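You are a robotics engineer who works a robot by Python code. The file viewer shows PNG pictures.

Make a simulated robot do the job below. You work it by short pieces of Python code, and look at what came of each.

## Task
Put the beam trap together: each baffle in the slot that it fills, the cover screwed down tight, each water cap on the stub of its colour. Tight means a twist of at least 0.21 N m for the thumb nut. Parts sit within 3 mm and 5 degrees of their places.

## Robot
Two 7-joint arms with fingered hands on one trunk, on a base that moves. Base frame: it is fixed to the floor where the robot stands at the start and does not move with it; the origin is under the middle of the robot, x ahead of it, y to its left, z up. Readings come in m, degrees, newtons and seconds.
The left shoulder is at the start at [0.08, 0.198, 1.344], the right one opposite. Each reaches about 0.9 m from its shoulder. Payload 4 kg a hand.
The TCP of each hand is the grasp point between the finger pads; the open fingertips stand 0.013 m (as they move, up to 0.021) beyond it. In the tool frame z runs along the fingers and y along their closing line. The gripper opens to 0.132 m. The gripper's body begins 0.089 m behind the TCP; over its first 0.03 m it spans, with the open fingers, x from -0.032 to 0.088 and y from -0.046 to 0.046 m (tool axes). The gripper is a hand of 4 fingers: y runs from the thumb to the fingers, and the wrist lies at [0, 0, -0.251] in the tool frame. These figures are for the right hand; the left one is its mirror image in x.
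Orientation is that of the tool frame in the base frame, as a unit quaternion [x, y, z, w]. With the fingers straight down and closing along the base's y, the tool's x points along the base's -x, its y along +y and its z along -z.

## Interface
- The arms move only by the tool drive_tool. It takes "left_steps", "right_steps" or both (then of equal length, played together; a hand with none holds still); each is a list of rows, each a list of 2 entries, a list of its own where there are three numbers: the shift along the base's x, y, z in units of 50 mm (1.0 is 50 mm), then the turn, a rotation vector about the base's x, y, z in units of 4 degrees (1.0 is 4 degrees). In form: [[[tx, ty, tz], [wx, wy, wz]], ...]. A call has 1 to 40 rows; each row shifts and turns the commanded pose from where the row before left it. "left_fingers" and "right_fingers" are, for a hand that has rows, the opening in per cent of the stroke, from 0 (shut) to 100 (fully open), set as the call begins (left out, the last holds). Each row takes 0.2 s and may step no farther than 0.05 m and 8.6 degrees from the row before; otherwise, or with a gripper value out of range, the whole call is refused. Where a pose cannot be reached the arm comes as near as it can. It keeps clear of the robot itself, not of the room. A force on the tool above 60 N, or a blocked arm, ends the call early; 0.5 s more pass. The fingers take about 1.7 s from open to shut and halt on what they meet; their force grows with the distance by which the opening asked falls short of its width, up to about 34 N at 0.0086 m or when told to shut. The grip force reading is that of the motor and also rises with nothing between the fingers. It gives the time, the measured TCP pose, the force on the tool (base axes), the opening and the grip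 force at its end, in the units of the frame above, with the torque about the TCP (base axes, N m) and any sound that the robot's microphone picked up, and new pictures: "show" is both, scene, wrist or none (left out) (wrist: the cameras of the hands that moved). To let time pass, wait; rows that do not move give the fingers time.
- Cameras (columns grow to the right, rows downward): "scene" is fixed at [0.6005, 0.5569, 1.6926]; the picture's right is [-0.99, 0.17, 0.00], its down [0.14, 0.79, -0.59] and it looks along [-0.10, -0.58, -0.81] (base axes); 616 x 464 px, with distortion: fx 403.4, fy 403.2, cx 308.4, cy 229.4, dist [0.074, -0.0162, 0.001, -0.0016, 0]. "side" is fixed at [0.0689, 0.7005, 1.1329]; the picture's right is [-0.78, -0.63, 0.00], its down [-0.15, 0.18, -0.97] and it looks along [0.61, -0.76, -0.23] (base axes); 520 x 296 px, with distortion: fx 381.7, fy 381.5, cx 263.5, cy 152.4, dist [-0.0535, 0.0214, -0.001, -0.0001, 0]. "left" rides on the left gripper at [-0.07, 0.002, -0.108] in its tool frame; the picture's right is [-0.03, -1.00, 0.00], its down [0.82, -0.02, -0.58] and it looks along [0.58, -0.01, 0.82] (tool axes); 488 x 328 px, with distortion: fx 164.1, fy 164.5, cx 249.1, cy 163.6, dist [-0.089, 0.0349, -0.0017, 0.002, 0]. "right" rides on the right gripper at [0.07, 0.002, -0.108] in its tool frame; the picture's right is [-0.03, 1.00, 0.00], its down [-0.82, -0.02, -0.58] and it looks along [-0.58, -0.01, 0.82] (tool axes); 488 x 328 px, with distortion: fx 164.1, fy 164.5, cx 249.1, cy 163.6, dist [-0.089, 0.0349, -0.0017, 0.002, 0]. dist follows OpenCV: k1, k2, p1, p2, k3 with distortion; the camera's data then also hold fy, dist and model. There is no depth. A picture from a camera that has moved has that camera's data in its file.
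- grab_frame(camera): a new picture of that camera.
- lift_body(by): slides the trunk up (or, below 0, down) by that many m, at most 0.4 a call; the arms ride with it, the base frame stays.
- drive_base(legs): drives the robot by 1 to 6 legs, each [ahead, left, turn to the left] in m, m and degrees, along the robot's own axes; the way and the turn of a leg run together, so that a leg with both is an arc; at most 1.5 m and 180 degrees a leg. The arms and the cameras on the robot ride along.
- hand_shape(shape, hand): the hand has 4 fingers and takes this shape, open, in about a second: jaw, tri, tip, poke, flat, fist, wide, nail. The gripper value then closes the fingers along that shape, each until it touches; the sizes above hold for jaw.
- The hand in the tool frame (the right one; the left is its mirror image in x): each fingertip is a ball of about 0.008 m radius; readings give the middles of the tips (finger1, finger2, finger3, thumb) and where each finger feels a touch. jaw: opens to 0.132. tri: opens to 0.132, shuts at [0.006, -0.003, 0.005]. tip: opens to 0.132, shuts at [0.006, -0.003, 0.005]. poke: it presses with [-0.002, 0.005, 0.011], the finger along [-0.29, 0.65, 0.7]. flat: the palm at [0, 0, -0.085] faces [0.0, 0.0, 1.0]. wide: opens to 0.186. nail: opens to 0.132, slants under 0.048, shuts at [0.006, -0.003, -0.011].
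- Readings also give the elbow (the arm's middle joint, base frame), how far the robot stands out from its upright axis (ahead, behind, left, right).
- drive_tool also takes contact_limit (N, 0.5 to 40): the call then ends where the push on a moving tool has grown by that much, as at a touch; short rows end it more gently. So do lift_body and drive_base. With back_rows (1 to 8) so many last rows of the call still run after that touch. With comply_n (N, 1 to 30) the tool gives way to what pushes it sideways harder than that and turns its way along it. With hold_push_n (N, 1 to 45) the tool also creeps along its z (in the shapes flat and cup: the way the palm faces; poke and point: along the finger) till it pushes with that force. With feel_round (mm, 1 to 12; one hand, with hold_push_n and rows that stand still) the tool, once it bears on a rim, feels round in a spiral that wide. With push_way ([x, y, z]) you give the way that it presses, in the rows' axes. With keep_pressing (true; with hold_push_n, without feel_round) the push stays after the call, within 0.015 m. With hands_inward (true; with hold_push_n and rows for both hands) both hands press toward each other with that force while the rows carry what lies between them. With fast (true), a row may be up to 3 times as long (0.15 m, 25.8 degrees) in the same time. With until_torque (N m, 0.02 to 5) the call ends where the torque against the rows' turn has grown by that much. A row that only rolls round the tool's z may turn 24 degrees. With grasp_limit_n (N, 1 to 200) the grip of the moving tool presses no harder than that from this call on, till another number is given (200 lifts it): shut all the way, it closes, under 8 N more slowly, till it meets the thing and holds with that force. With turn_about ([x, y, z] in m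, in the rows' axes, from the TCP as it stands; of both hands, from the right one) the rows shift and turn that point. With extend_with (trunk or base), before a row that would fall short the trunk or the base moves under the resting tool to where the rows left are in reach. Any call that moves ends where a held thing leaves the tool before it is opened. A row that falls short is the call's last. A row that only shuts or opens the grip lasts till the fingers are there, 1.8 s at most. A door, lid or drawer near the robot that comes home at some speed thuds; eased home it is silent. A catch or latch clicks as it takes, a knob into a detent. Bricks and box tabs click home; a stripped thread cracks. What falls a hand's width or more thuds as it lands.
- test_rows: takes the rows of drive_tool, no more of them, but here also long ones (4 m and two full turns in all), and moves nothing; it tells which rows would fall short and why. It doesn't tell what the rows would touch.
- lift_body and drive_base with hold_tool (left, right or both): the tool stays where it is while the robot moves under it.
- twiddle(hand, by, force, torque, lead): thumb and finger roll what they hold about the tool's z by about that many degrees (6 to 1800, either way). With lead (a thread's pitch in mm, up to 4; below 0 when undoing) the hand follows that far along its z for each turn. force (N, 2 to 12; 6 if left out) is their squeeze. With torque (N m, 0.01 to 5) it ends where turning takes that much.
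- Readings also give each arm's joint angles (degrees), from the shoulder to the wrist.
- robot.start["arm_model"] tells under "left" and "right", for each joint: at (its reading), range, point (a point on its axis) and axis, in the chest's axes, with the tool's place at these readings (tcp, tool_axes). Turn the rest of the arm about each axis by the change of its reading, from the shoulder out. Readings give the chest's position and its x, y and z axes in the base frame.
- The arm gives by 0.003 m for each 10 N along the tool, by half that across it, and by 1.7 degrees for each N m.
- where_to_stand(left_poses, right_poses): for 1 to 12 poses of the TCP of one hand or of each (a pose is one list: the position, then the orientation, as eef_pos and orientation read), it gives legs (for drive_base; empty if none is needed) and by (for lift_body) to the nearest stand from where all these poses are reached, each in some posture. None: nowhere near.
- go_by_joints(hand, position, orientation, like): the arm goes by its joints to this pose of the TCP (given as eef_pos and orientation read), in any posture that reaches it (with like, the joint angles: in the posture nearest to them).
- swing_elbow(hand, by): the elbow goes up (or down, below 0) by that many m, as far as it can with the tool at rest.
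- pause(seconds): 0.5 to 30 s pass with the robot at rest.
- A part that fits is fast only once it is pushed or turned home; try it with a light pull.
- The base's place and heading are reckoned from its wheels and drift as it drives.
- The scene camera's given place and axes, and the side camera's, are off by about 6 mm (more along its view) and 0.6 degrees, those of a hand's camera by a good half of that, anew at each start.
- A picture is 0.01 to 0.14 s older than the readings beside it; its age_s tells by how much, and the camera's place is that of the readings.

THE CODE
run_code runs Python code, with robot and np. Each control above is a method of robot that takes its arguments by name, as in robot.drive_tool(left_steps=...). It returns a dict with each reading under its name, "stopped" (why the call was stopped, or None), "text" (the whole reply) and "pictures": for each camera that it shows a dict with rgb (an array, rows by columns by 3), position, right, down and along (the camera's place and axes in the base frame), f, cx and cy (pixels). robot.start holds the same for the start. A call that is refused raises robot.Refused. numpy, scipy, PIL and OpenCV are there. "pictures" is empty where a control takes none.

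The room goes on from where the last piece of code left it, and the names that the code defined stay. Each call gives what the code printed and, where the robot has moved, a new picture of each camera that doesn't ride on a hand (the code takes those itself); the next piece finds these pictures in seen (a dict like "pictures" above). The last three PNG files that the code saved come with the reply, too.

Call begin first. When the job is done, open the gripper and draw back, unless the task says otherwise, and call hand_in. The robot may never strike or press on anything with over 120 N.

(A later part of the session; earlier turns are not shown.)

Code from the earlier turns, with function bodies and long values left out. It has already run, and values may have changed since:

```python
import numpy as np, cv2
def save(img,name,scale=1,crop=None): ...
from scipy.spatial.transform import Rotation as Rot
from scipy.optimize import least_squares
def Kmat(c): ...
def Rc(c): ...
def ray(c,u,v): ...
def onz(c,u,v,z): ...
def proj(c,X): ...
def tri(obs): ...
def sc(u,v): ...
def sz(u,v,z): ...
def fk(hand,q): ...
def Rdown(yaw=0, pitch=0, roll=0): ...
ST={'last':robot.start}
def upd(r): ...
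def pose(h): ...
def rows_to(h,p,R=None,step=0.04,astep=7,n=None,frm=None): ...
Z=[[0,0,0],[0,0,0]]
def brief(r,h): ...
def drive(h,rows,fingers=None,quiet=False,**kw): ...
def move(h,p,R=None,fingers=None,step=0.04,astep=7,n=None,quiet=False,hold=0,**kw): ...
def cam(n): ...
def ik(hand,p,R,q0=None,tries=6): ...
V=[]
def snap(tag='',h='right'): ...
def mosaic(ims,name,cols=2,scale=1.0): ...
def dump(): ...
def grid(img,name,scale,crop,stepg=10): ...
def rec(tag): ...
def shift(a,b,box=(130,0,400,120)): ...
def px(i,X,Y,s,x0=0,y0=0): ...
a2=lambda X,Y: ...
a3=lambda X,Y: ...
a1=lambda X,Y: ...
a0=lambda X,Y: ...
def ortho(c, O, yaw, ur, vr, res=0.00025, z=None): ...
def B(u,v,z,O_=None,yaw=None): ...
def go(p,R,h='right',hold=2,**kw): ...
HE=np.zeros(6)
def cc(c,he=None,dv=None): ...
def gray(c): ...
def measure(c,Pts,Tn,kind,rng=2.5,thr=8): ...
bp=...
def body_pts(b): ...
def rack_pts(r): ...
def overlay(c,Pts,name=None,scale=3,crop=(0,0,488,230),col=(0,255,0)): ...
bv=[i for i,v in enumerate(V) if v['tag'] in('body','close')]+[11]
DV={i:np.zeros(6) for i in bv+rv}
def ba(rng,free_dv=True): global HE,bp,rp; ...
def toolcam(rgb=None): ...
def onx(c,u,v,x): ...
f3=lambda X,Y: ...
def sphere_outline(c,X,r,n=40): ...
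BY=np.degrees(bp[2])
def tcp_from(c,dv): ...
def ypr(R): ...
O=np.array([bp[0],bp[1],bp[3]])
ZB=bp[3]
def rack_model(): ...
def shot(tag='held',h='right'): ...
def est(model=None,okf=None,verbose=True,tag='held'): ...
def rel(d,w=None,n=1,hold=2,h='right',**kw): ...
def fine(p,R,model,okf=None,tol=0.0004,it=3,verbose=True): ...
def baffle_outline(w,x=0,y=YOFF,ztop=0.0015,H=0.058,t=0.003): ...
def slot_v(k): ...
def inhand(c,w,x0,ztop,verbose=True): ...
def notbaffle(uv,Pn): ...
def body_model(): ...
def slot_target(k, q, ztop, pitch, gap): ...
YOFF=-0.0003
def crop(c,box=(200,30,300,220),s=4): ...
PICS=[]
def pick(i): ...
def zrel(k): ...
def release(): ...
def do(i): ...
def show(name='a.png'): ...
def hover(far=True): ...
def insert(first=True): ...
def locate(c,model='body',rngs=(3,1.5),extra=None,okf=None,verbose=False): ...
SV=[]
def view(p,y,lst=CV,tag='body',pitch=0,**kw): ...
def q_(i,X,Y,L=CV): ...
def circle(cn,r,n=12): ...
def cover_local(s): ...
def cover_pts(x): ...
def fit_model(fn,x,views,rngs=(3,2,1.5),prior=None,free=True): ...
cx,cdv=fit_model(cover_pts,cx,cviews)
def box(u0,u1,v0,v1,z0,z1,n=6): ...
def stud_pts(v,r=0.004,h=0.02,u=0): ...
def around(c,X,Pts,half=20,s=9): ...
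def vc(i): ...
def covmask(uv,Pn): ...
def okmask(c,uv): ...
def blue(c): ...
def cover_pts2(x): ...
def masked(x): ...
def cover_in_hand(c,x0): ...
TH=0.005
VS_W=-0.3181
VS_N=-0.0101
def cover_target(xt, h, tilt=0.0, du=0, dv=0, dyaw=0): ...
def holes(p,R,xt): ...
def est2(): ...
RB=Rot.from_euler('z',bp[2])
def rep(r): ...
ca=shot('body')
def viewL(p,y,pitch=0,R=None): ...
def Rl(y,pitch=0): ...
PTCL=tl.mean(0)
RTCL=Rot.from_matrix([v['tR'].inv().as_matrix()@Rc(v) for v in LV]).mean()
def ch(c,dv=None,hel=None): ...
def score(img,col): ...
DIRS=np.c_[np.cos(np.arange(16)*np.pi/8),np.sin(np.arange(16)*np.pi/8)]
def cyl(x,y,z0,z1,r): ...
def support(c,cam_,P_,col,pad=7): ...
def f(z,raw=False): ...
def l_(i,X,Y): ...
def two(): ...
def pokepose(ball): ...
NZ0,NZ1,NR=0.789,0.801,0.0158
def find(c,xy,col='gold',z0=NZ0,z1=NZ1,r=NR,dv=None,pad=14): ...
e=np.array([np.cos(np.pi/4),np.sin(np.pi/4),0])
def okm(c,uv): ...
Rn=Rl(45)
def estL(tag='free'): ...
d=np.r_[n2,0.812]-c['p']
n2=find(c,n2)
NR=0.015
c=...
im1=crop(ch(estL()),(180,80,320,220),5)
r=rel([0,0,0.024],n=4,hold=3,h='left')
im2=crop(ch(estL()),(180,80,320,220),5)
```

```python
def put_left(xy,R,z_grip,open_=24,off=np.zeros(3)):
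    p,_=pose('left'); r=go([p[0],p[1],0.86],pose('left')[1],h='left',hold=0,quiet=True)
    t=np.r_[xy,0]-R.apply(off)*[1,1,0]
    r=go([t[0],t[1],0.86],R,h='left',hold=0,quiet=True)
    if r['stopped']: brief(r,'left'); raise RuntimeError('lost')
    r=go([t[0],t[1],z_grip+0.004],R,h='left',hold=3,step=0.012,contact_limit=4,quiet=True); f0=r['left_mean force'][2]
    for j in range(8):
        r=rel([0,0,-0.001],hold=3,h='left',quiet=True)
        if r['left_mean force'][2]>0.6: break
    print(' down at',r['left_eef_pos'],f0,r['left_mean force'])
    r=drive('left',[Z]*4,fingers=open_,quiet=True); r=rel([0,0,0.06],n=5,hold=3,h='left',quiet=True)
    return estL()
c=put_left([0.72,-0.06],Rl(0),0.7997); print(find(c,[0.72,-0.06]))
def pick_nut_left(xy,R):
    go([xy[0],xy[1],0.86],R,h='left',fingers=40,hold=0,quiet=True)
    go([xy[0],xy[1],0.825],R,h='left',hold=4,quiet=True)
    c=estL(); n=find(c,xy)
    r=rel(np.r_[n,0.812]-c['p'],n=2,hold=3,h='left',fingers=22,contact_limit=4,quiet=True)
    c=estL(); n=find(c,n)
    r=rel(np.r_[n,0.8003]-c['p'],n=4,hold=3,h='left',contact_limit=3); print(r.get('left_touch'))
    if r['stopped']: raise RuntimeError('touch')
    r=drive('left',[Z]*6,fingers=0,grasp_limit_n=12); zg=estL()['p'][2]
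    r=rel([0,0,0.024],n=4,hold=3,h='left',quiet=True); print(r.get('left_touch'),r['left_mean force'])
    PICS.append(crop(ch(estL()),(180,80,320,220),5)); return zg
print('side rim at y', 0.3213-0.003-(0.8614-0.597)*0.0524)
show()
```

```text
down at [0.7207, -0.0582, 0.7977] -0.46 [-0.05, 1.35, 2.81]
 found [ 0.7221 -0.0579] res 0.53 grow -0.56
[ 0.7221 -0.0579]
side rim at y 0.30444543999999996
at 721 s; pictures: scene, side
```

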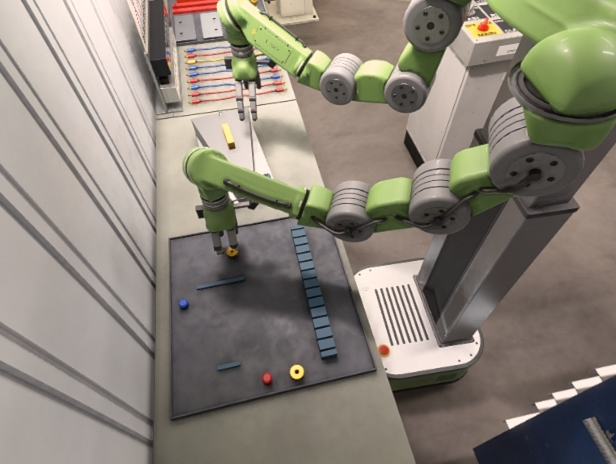

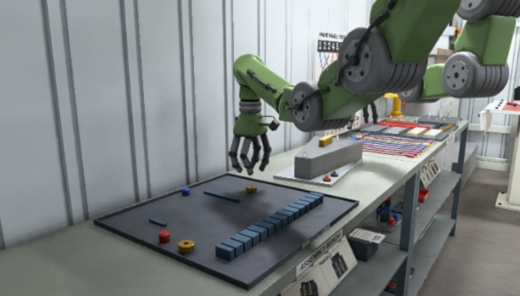

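```python
try:
    zg=pick_nut_left([0.5974,0.2766],Rl(93))
    c=put_left([0.64,-0.06],Rl(0),zg); print(find(c,[0.64,-0.06])); PICS.append(crop(ch(c),(180,80,320,220),5))
finally: show()
```

```text
found [0.5974 0.2767] res 0.2 grow -1.01
 found [0.5967 0.2773] res 0.24 grow -0.78
t=728.9 left p=[0.5965 0.2764 0.7995] ypr=[-87.   -0.2  -0.2] F=[-1.1, -0.1, 0.1] M=[-0.01, 0.0, -0.01] gap=0.029 gf=0.1 stop=None
None
t=731.4 left p=[0.5965 0.2765 0.7993] ypr=[-87.   -0.2  -0.2] F=[-0.4, 0.7, 0.0] M=[0.01, -0.04, -0.02] gap=0.0013 gf=11.4 stop=None
[[-0.0136, 0.005, 0.0039], [0.0139, 0.0038, 0.0041], [0.014, -0.0056, 0.0034], [-0.0153, -0.003, 0.0031]] [0.29, -0.02, -0.64]
 down at [0.6386, -0.0598, 0.7989] -0.78 [-0.36, 0.34, 1.63]
 found [ 0.6379 -0.06  ] res 0.48 grow -0.86
[ 0.6379 -0.06  ]
at 749 s; pictures: scene, side
```

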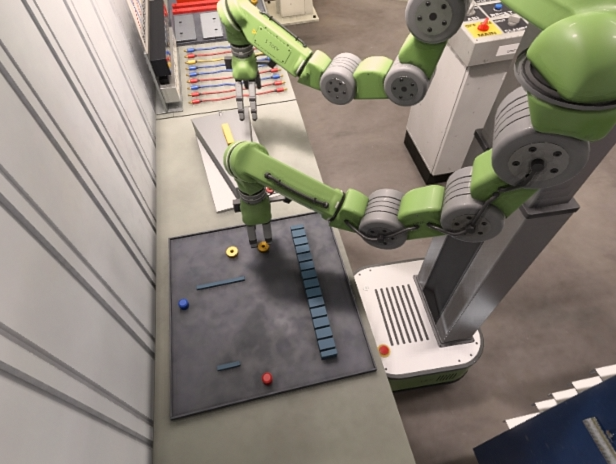

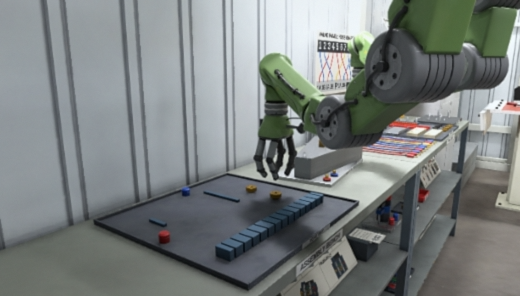

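```python
CZ0,CZ1,CR=0.786,0.8025,0.0105
def pick_cap_left(xy,R,col,px_):
    off=np.array([px_,0,0.005])
    P_=lambda xy,z: np.r_[xy[0],xy[1],z]-R.apply(off)
    go(P_(xy,0.86),R,h='left',fingers=36,hold=0,quiet=True)
    go(P_(xy,0.82),R,h='left',hold=4,quiet=True,step=0.02,contact_limit=5)
    c=estL(); n=find(c,xy,col,CZ0,CZ1,CR)
    r=rel(P_(n,0.808)-c['p'],n=2,hold=3,h='left',fingers=26,contact_limit=4,quiet=True)
    c=estL(); n=find(c,n,col,CZ0,CZ1,CR); PICS.append(crop(ch(c),(180,80,320,220),4))
    r=rel(P_(n,0.7962)-c['p'],n=4,hold=3,h='left',contact_limit=3); print(r.get('left_touch'))
    if r['stopped']: raise RuntimeError('touch')
    r=drive('left',[Z]*6,fingers=0,grasp_limit_n=10); zg=estL()['p'][2]; print(r['left_fingertips']); PICS.append(crop(ch(estL()),(180,80,320,220),4))
    r=rel([0,0,0.024],n=4,hold=3,h='left',quiet=True); print(r.get('left_touch'),r['left_mean force'],r['stopped'])
    PICS.append(crop(ch(estL()),(180,80,320,220),4)); return zg,off
try:
    zg,off=pick_cap_left([0.6618,0.2784],Rl(93),'red',0.018)
finally: mosaic(PICS,'a.png',3); PICS.clear()
```

```text
found [0.6621 0.2773] res 0.18 grow 0.83
 found [0.6623 0.2775] res 0.17 grow 0.63
t=757.4 left p=[0.6635 0.2602 0.8011] ypr=[-86.8   0.2  -0.2] F=[-0.5, -0.5, -0.8] M=[0.02, -0.01, 0.01] gap=0.0349 gf=0.1 stop=None
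None
t=763.6 left p=[0.6635 0.2602 0.801 ] ypr=[-86.8   0.2  -0.2] F=[0.8, 0.4, -0.1] M=[-0.01, -0.01, 0.04] gap=0.0071 gf=9.9 stop=None
[[-0.0184, 0.0048, 0.0041], [0.0176, 0.0165, 0.0044], [0.0179, -0.0157, 0.0052], [-0.0179, -0.0059, 0.0036]]
[None, [0.0191, 0.0107, 0.0032], [0.0195, -0.0109, 0.004], None] [0.17, -0.04, 0.03] None
at 767 s; pictures: scene, side, a.png
```

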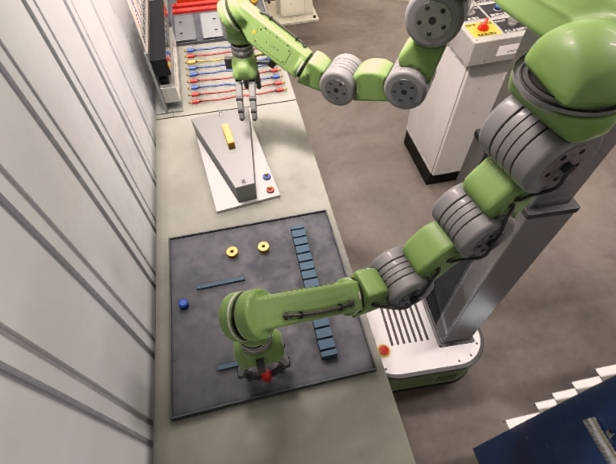

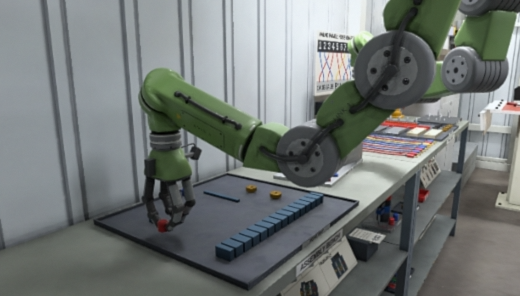

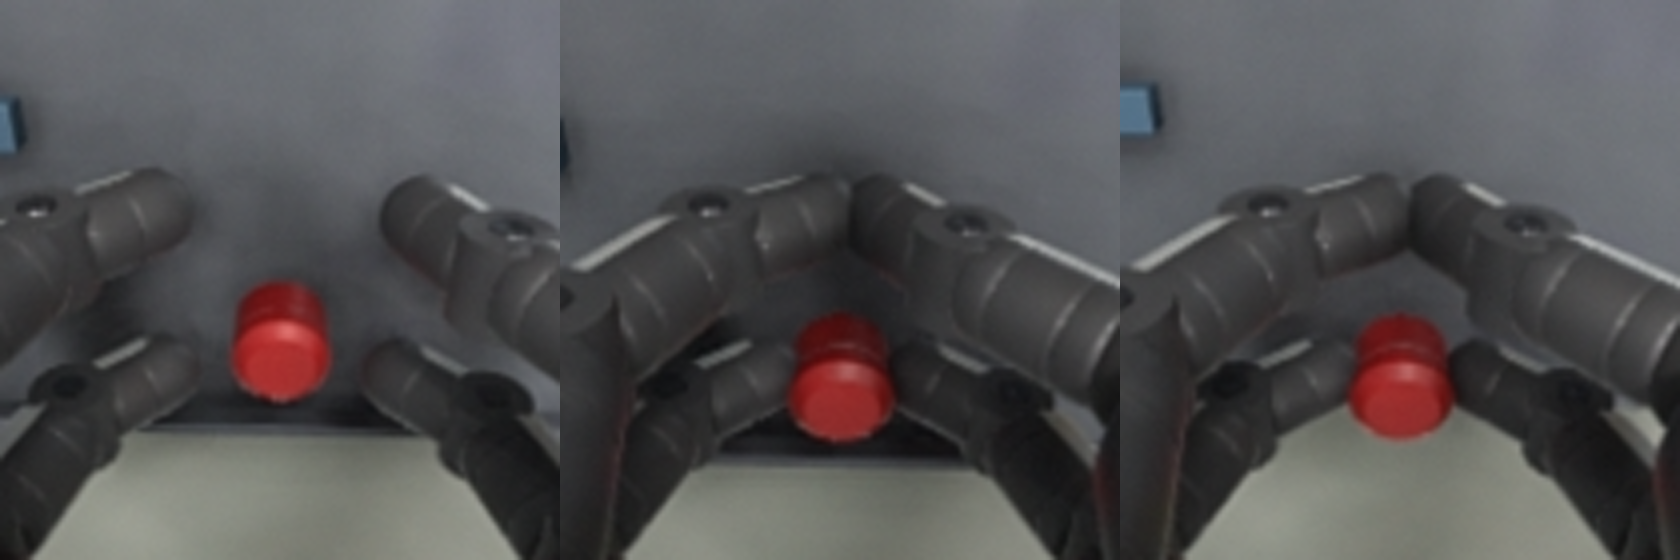

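```python
try:
    c=put_left([0.625,0.03],Rl(30),zg,26,off); print(find(c,[0.625,0.03],'red',CZ0,CZ1,CR)); PICS.append(crop(ch(c),(180,80,320,220),4))
    zg,off=pick_cap_left([0.8433,0.0694],Rl(3,18),'blue',-0.018)
finally: mosaic(PICS,'a.png',2); PICS.clear()
```

```text
down at [0.6112, 0.0222, 0.7994] 0.0 [0.2, -0.07, 0.89]
 found [0.6285 0.0311] res 0.26 grow 0.11
[0.6285 0.0311]
 found [0.8428 0.0699] res 0.2 grow 1.01
 found [0.8415 0.0713] res 0.33 grow 0.81
t=795.2 left p=[0.8574 0.0711 0.8064] ypr=[-177.1  -17.8   -0.1] F=[0.3, 0.6, 0.1] M=[0.01, -0.03, 0.01] gap=0.035 gf=0.1 stop=None
None
t=797.5 left p=[0.857  0.0716 0.8065] ypr=[-177.1  -17.8   -0.1] F=[-0.8, 0.4, -0.3] M=[0.0, 0.01, -0.01] gap=0.0104 gf=9.8 stop=None
[[-0.0185, 0.0181, 0.005], [0.0185, 0.0049, 0.0048], [0.018, -0.0068, 0.005], [-0.018, -0.0152, 0.0047]]
[[-0.0172, 0.0113, 0.0038], None, None, [-0.017, -0.0092, 0.0047]] [0.01, 0.12, -0.13] None
at 799 s; pictures: scene, side, a.png
```

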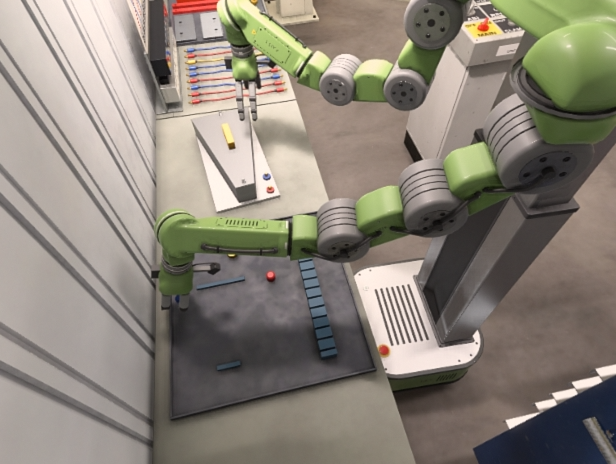

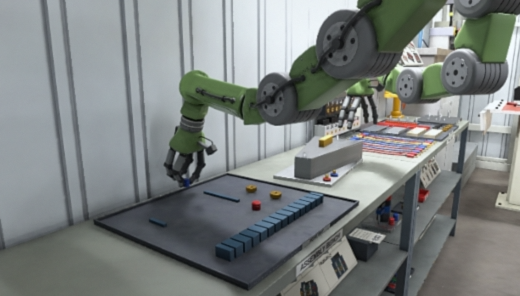

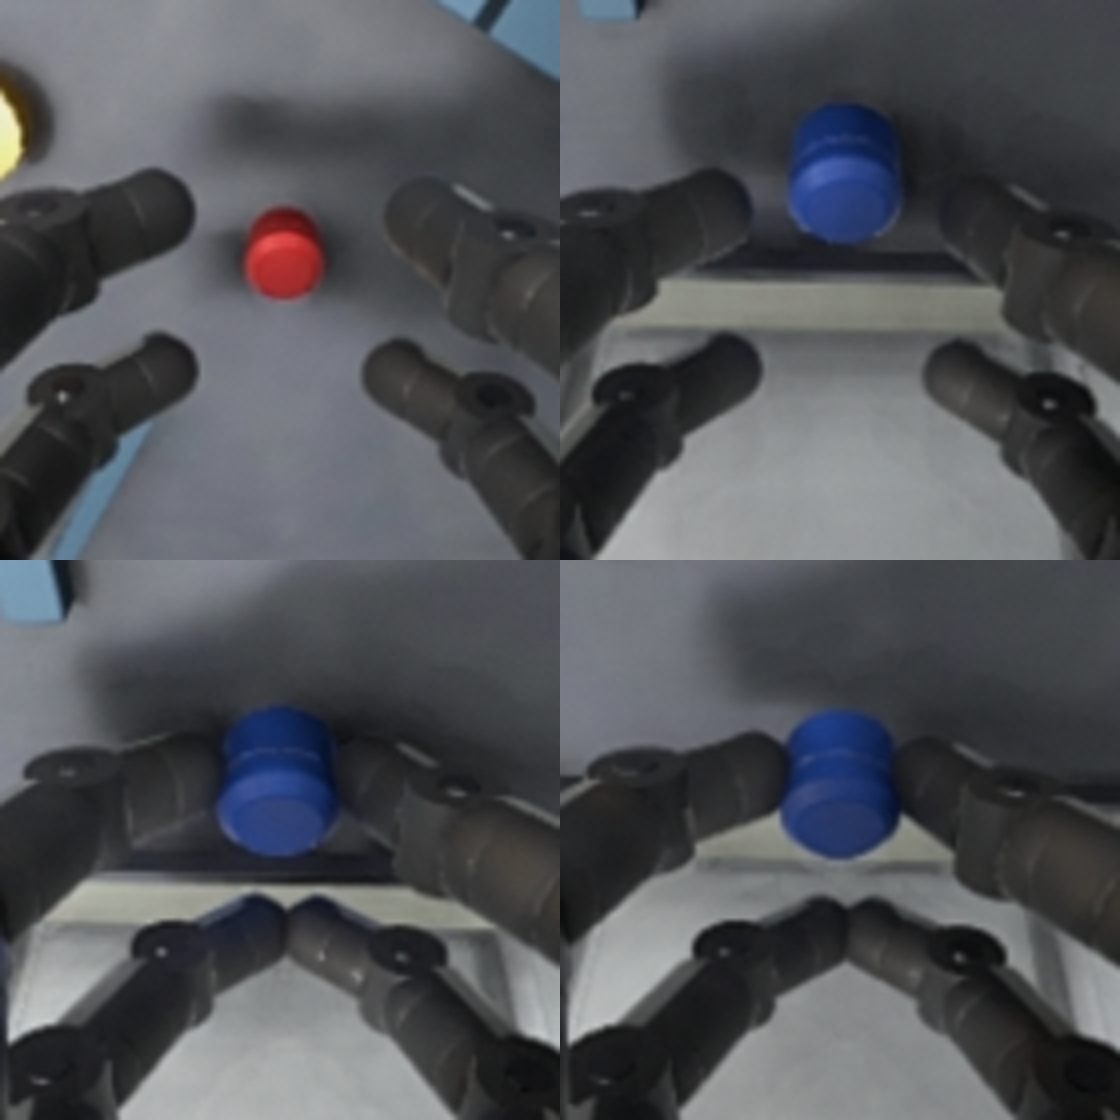

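```python
c=put_left([0.63,0.115],Rl(3,18),zg,26,off); print(find(c,[0.63,0.115],'blue',CZ0,CZ1,CR)); grid(c['rgb'],'a.png',3,(100,20,400,220))
go([0.60,0.30,0.91],Rl(-10),h='left',hold=0); go([0.47,0.47,0.92],Rl(-40),h='left',hold=0)
```

```text
down at [0.6472, 0.1158, 0.8054] -0.54 [0.12, -0.26, 2.48]
 found [0.6345 0.1156] res 0.16 grow 0.66
[0.6345 0.1156]
t=815.3 left p=[0.6008 0.3005 0.9088] ypr=[170.2   0.1  -0.1] F=[0.3, 0.7, -0.3] M=[0.03, -0.02, 0.04] gap=0.0345 gf=0.1 stop=None
t=817.1 left p=[0.4693 0.4702 0.9214] ypr=[139.5   0.1   0. ] F=[0.2, 0.7, 0.4] M=[0.01, -0.03, -0.04] gap=0.0345 gf=0.1 stop=None
at 817 s; pictures: scene, side, a.png
```

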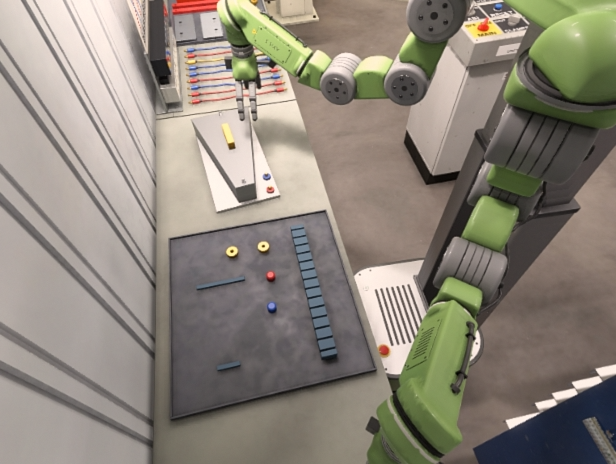

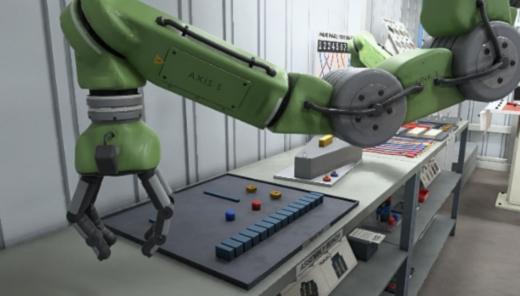

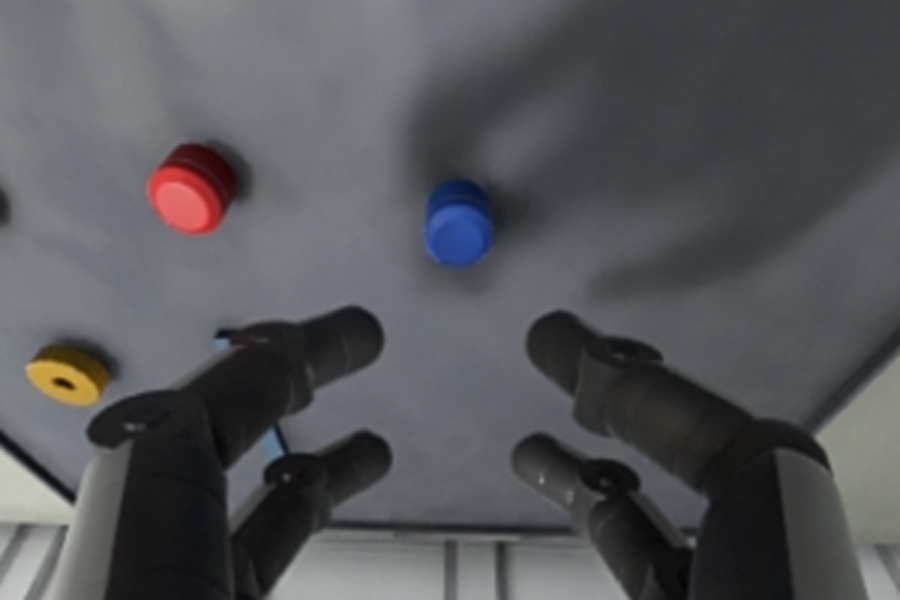

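```python
NV=[]
go([0.62,-0.30,0.93],Rdown(0),hold=0,quiet=True); go([0.66,-0.10,0.92],Rdown(0),hold=0,quiet=True)
view([0.73,-0.06,0.85],0,NV); view([0.66,-0.06,0.85],0,NV); view([0.68,-0.03,0.85],90,NV); view([0.68,-0.06,0.85],-70,NV); view([0.66,0.06,0.85],10,NV); view([0.60,0.07,0.86],0,NV); view([0.63,0.05,0.85],90,NV); view([0.63,0.10,0.85],-50,NV)
objs={'nutA':('gold',[0.722,-0.058,0.785,0.80,0.015]),'nutB':('gold',[0.638,-0.06,0.785,0.80,0.015]),'red':('red',[0.6285,0.031,0.785,0.803,0.011]),'blue':('blue',[0.6345,0.1156,0.785,0.803,0.011])}
def fit_cyl(x,col,views):
    obs=[(c,support(c,ch(c,c.get('dv')),cyl(*x),col,8)) for c in views]; obs=[o for o in obs if o[1] is not None]
    def f(z,raw=False):
        e=np.array([(proj(ch(c,c.get('dv')),cyl(*z[:5]))@DIRS.T).max(0)+z[5]-s for c,s in obs])
        return e if raw else np.r_[(np.sign(e)*np.sqrt(np.log1p((e/.5)**2))).ravel(),z[5]/.3]
    z=least_squares(f,np.r_[x,0],x_scale=[1e-3]*5+[1]).x
    print(col,np.round(z,4),np.round(np.abs(f(z,True)).mean(1),2)); return z[:5]
OB={k:fit_cyl(x,col,NV) for k,(col,x) in objs.items()}
mosaic([around(ch(NV[j]),np.r_[OB[n][:2],0.793],cyl(*OB[n])[::4],24,8) for n,j in(('nutA',0),('nutA',1),('nutB',2),('nutB',4),('red',5),('red',1),('blue',5),('blue',6))],'a.png',4)
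```

```text
gold [ 0.7199 -0.0583  0.794   0.8025  0.015  -0.0433] [0.87 0.38 0.24 4.41 0.54]
gold [ 0.6369 -0.0601  0.8023  0.7929  0.0149 -0.0988] [1.72 0.12 0.95 5.77 2.1 ]
red [0.628  0.0308 0.7875 0.8042 0.0107 0.0002] [0.94 0.3  0.78 0.45 0.17 0.71]
blue [0.6343 0.1153 0.7868 0.8035 0.0107 0.2167] [1.04 0.41 0.25 0.25 0.28]
at 846 s; pictures: scene, side, a.png
```

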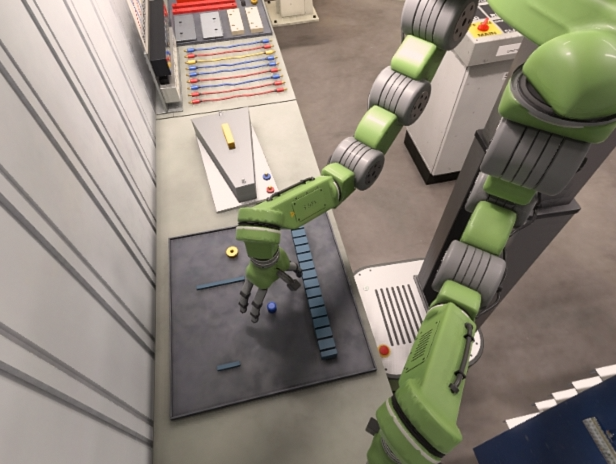

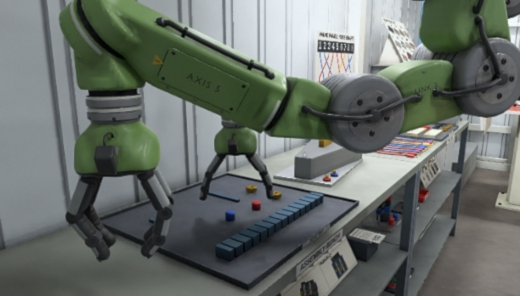

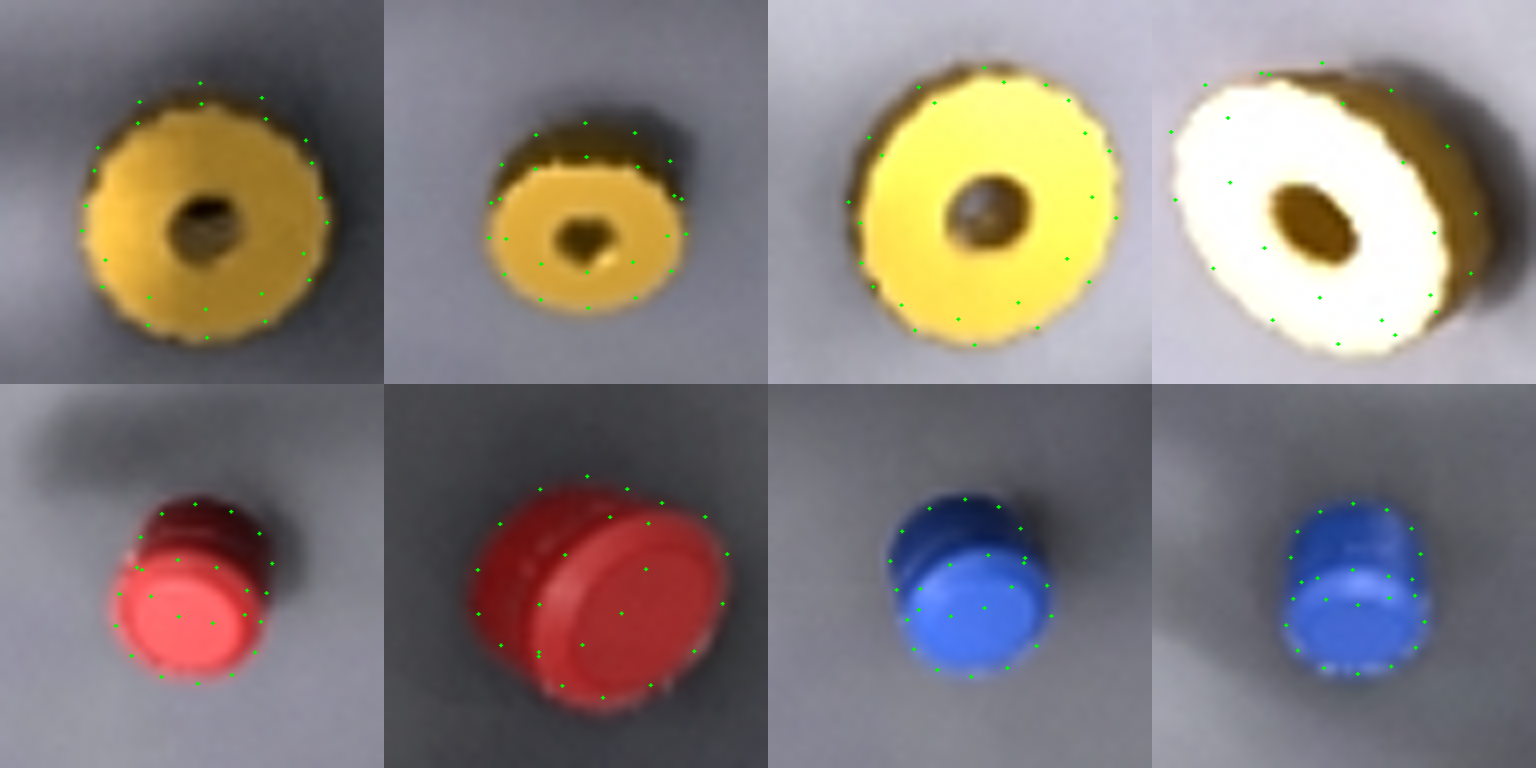

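```python
BVs=[]
for i in bv:
    V[i]['dv']=DV[i]; BVs.append(V[i])
BVs+=[c for c in SV]
DISC={'red':fit_cyl([0.5975,-0.261,0.7942,0.798,0.012],'red',BVs),'blue':fit_cyl([0.603,-0.315,0.7942,0.798,0.012],'blue',BVs)}
for k,x in DISC.items(): print(k,RB.inv().apply(np.r_[x[:2],0]-O*[1,1,0]))
def stubpts(k,r=0.0045,zt=0.812): 
    x=DISC[k]; return np.vstack([cyl(*x)[::6],circle([x[0],x[1],zt],r,8)[0],circle([x[0],x[1],x[3]],r,8)[0]])
mosaic([around(vc(i),np.r_[DISC[k][:2],0.802],stubpts(k),22,8) for k in DISC for i in(1,2,7,8,9,10)]+[around(cc(ca),np.r_[DISC[k][:2],0.802],stubpts(k),22,8) for k in DISC],'a.png',4)
NZ0,NZ1,NR=0.793,0.8022,0.015
Rn=Rdown(BY)
go([0.637,-0.06,0.86],Rn,fingers=40,hold=0,quiet=True); go([0.637,-0.06,0.825],Rn,hold=4,quiet=True)
def estR(tag='free'):
    c=est(None,tag=tag); c['p']=0.7*c['p']+0.3*c['tp']; c['dv']=None; return c
c=estR(); print(find(c,[0.637,-0.06],'gold',NZ0,NZ1,NR),c['p'])
```

```text
red [ 0.5982 -0.2603  0.7957  0.8002  0.0113  0.2883] [0.34 0.35 0.33 1.15 0.79]
blue [ 0.6024 -0.3156  0.7928  0.7987  0.0104  0.0113] [0.91 0.24 1.25 2.89]
red [-0.0719 -0.0142  0.    ]
blue [-0.0768 -0.0694  0.    ]
 found [ 0.6392 -0.0608] res 0.32 grow 0.23
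[ 0.6392 -0.0608] [ 0.6385 -0.0612  0.8253]
at 850 s; pictures: scene, side, a.png
```

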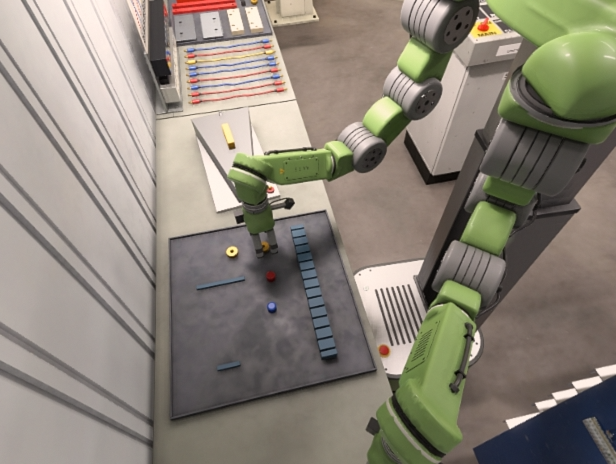

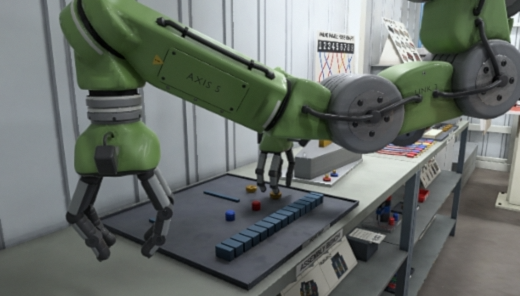

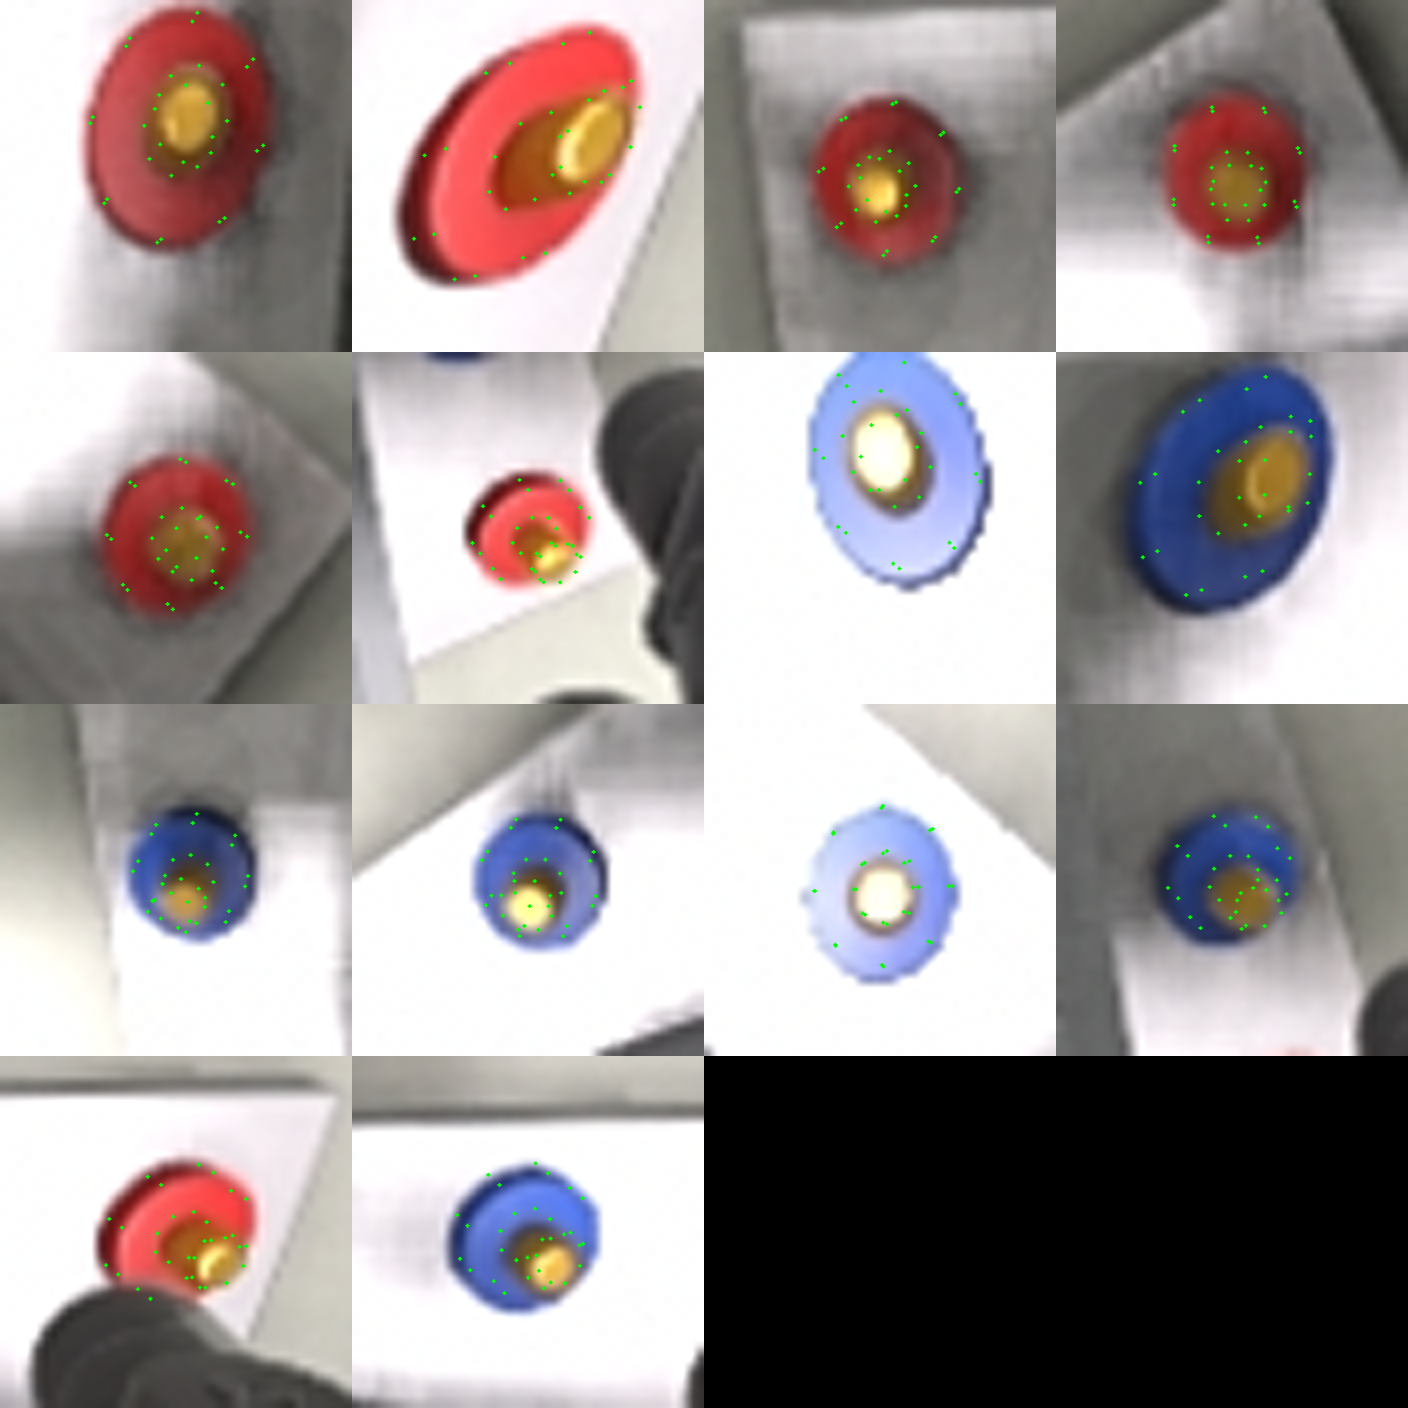

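```python
def hole_px(c,cam_,X,rad=7):
    u,v=proj(cam_,X)[0]; x0,y0=int(u)-rad-6,int(v)-rad-6
    if x0<0 or y0<0 or x0+2*rad+13>488: return None
    sub=cv2.resize(c['rgb'][y0:y0+2*rad+13,x0:x0+2*rad+13,0].astype(np.float32),None,fx=6,fy=6,interpolation=cv2.INTER_CUBIC); return sub,x0,y0
def ringfit(x,views,rngs=(3,2,1.5),chan=0):
    def fn(x):
        a,b=circle(x[:3],x[3],16); a2,b2=circle(x[:3],x[4],32); return np.vstack([a,a2]),np.vstack([b,b2]),np.zeros(48,int)
    vs=[]
    for c in views:
        d=dict(c); d['g']=c['rgb'][...,chan].astype(float); vs.append(d)
    x,dvs=fit_model(fn,np.array(x,float),vs,rngs); return x,fn,dvs
_ok1=okmask
def okmask(c,uv):
    if c['tag']=='free':
        u,v=uv.T; return (u>4)&(u<483)&(v>3)&(v<250)
    return _ok1(c,uv)
xB,fnB,dB=ringfit([0.638,-0.0605,0.803,0.0043,0.0147],NV[:5]+[c]); print(xB)
xA,fnA,dA=ringfit([0.721,-0.058,0.803,0.0043,0.0147],NV[:5]+[c]); print(xA)
mosaic([around(cc(k,HE,d),xB[:3],fnB(xB)[0],24,8) for k,d in zip(NV[:5]+[c],dB)],'a.png',3)
```

```text
[(37, 0.14), (48, 0.25), (48, 0.14), (48, 0.13), (48, 0.25), (48, 0.13)]
[ 0.6378 -0.0603  0.8026  0.0046  0.0149]
[(48, 0.13), (48, 0.13), (48, 0.15), (48, 0.25), (48, 0.25)]
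[ 0.7195 -0.0588  0.8034  0.0044  0.0148]
at 850 s; pictures: a.png
```

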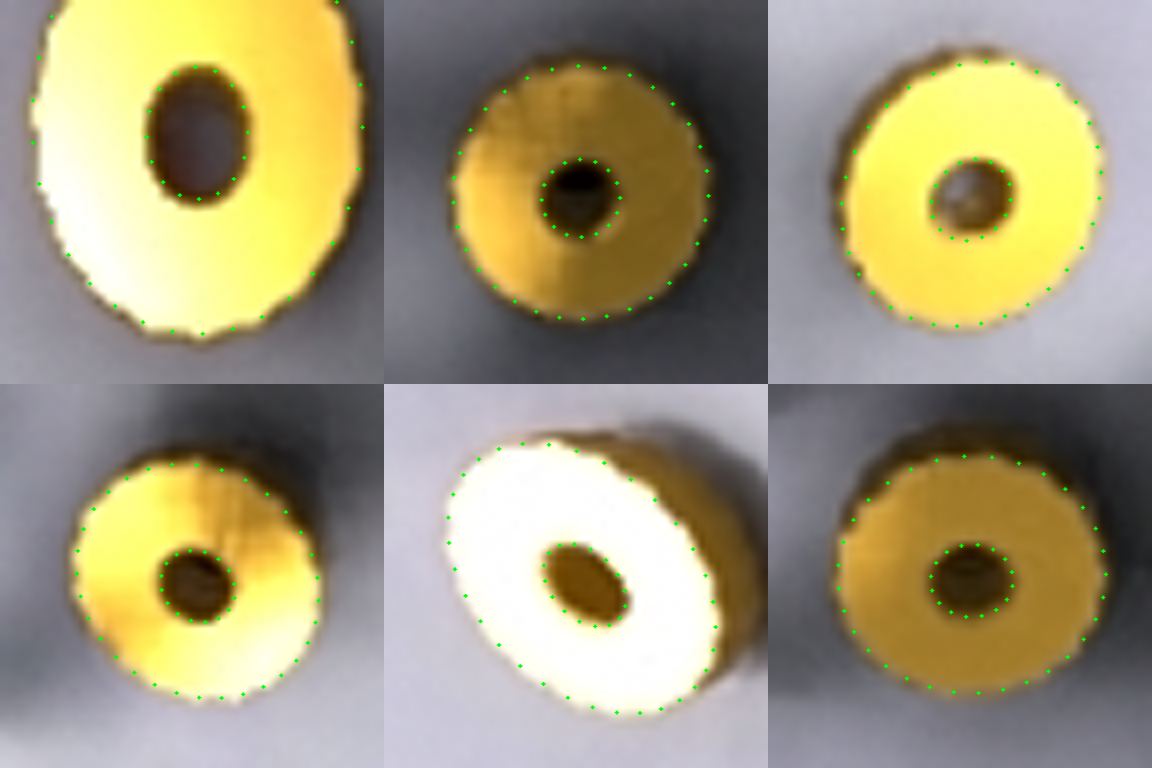

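```python
def red(c):
    d=dict(c); d['g']=c['rgb'][...,0].astype(float); return d
def nut_model(xyz):
    a,b=circle(xyz,0.0045,16); a2,b2=circle(xyz,0.0149,32); return np.vstack([a,a2]),np.vstack([b,b2]),np.zeros(48,int)
def nut_in_tool(c,x0):
    k=red(toolcam(c['rgb'])); k['tag']='free'; x=np.array(x0,float)
    for rng in(3,2,1.5):
        ok,m,n=measure(k,*nut_model(x),rng)
        def f(z):
            e=((proj(k,nut_model(z)[0][ok])-m[ok])*n[ok]).sum(1); return np.r_[np.sign(e)*np.sqrt(np.log1p((e/.3)**2)),(z[2]-x0[2])/0.0002]
        x=least_squares(f,x,x_scale=1e-3).x
    return x,overlay(k,nut_model(x)[0],None,8,(210,115,290,190))
def grab_nut(xy,R,ztop=0.803):
    c=estR(); tgt=np.r_[xy,0]-R.apply([0,YOFF,0])
    r=rel(tgt+[0,0,0.813]-c['p'],(R*c['R'].inv()).as_rotvec(degrees=True),n=2,hold=4,fingers=22,contact_limit=4,quiet=True)
    c=estR(); x,im=nut_in_tool(c,c['R'].inv().apply(np.r_[xy,ztop]-c['p'])); print(' nut in tool',np.round(x*1e3,1))
    d=c['R'].apply(x-[0,YOFF,0]); d[2]=ztop-0.0003-c['p'][2]
    r=rel(d,n=3,hold=4,contact_limit=3,quiet=True)
    if r['stopped'] or r.get('right_touch'): brief(r,'right'); raise RuntimeError('touch')
    c=estR(); x,im=nut_in_tool(c,[0,0,c['p'][2]-ztop]); print(' nut in tool',np.round(x*1e3,1),c['p']); PICS.append(im)
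    r=drive('right',[Z]*6,fingers=0,grasp_limit_n=10); print(r['right_fingertips'],r.get('right_touch'))
    c=estR(); x,im=nut_in_tool(c,x); print(' gripped',np.round(x*1e3,1),c['p'],ypr(c['R'])); PICS.append(im)
    r=rel([0,0,0.024],n=4,hold=3,quiet=True); print(r['right_mean force'],r['stopped'])
    c=estR(); x,im=nut_in_tool(c,x); print(' lifted',np.round(x*1e3,1)); PICS.append(im); return x
try: xn=grab_nut(xB[:2],Rdown(BY))
finally: mosaic(PICS,'a.png',3,.8); PICS.clear()
```

```text
nut in tool [ 0.1 -1.5  9.7]
 nut in tool [-0.4 -0.6  0.2] [ 0.6366 -0.0595  0.803 ]
t=855.0 right p=[ 0.6367 -0.059   0.8022] ypr=[ 9.6 -0.   0. ] F=[-0.5, -0.1, 0.5] M=[0.0, -0.01, -0.02] gap=0.003 gf=6.6 stop=None
[[0.0178, 0.007, 0.0036], [-0.0184, 0.0104, 0.0045], [-0.0178, -0.0113, 0.0052], [0.0187, -0.0068, 0.0038]] [[0.0156, 0.0033, 0.0044], [-0.0141, 0.0057, 0.0046], [-0.0144, -0.0081, 0.0052], [0.0159, -0.0032, 0.0042]]
 gripped [-0.1 -1.6  0.3] [ 0.6367 -0.0595  0.8028] [ 9.61  0.1  -0.17]
[-0.05, -0.08, -0.84] None
 lifted [ 0.  -1.5  0.4]
at 857 s; pictures: scene, side, a.png
```

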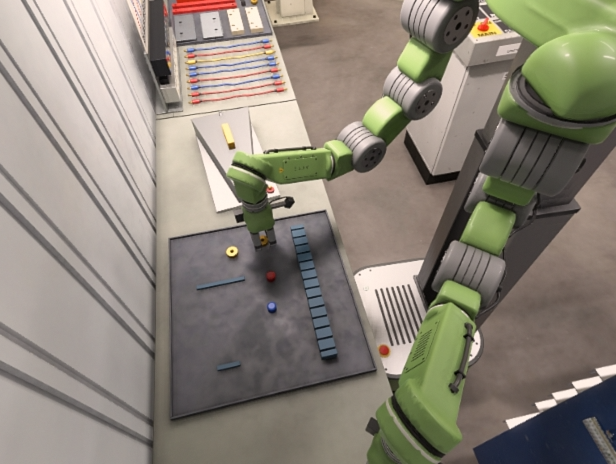

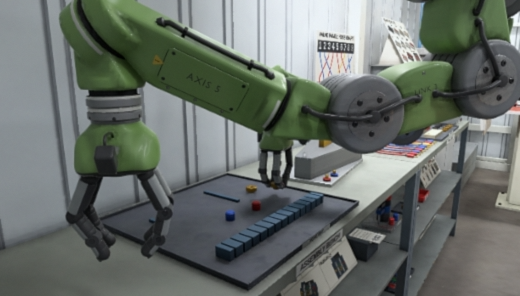

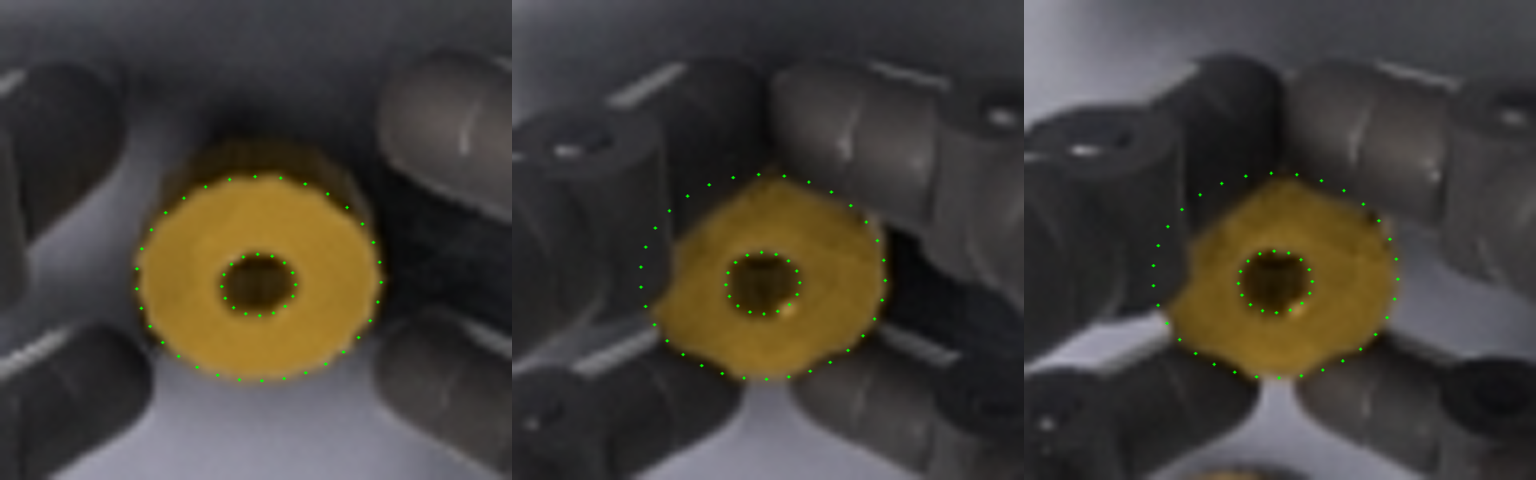

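```python
xs=np.r_[B(0,VS_W,ZB+TH),Rot.from_euler('z',bp[2]).as_rotvec(),cx[6:]]
def seat_model():
    Pn,T_,K=cover_pts(xs); return Pn[:-24],T_[:-24],K[:-24]
def estS():
    c=est(seat_model(),verbose=False); c['pv']=c['p']; p0,_=tcp_from(c,np.zeros(6)); c['pr']=0.7*p0+0.3*c['tp']; c['p']=0.6*c['pv']+0.4*c['pr']; return c
def nut_err(c,S_,x): return np.round((c['p']+c['R'].apply(x)-S_)*1e3,1)
def over_stud(v,yaw,x,z=0.897):
    S_=B(0,v,ZB+0.019); R=Rdown(yaw); t=S_-R.apply(x)*[1,1,0]; t[2]=z
    p,R0=pose('right'); go([p[0],p[1],0.93],R0,hold=0,quiet=True)
    go([t[0],t[1],0.93],R,hold=0,quiet=True); go(t,R,hold=4,step=0.01,quiet=True)
    for j in range(3):
        c=estS(); x,im=nut_in_tool(c,x); t=S_-R.apply(x)*[1,1,0]; t[2]=z; d=t-c['p']; w=(R*c['R'].inv()).as_rotvec(degrees=True)
        print(' err',np.round(d*1e3,1),np.round(w,2),'vision-reading',np.round((c['pv']-c['pr'])*1e3,1),'nut',np.round(x*1e3,1))
        if np.abs(d[:2]).max()<0.0005 and np.abs(w[:2]).max()<0.3: break
        rel(d,w,hold=4,quiet=True)
    return S_,x,c
def lower(S_,x,steps=14,fmax=1.2):
    for j in range(steps):
        r=rel([0,0,-0.001],hold=4,quiet=True); c=estS(); F=np.array(r['right_mean force'])
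        print(nut_err(c,S_,x),F)
        if F[2]>fmax: break
    return c
SN,xn,c=over_stud(VS_N,160,xn)
print(ST['last']['right_joint angles'],[l for l in ST['last']['text'].split('\n') if 'allow' in l])
c=lower(SN,xn)
overlay(cc(c,HE,c['dv']),seat_model()[0],'a.png',4,(120,20,380,240))
```

```text
err [0.9 1.6 0.2] [-0.08  0.29 -0.  ] vision-reading [-0.8 -0.6 -0.2] nut [ 0.6 -1.8  0.4]
 err [-0.7  0.4 -1.2] [-0.16 -0.26 -0.05] vision-reading [-0.  -0.6  0. ] nut [ 1.  -2.1  0.4]
 err [ 0.7 -0.6  0.6] [-0.07  0.13 -0.08] vision-reading [-0.1 -0.8 -0. ] nut [ 0.9 -2.1  0.4]
[1.2, -8.0, 78.7, 33.8, 132.0, 131.7, -119.3] ["right joints allow a turn about the tool's z of: [310.0, -60.0]"]
[-0.3  0.  22.7] [ 0.27 -0.06 -0.45]
[-0.6 -0.1 21.9] [ 0.03 -0.03 -1.09]
[-0.4 -0.2 21.8] [-0.09  0.22 -0.79]
[ 0.7  0.1 19.6] [ 0.05  0.   -0.58]
[-0.1  0.1 18.6] [ 0.07 -0.02 -0.72]
[ 0.8 -1.4 18.1] [ 0.11  0.01 -0.78]
[ 0.4 -0.7 16.2] [-0.12  0.01 -1.  ]
[ 0.  -0.6 15.8] [ 0.06  0.14 -0.78]
[ 0.5 -0.9 14.8] [ 0.18 -0.12 -0.64]
[-0.1 -0.8 14.1] [0.13 0.31 0.55]
[-0.2 -0.7 14. ] [0.82 0.68 0.95]
[-0.1 -0.  13.2] [0.99 0.97 1.76]
at 881 s; pictures: scene, side, a.png
```

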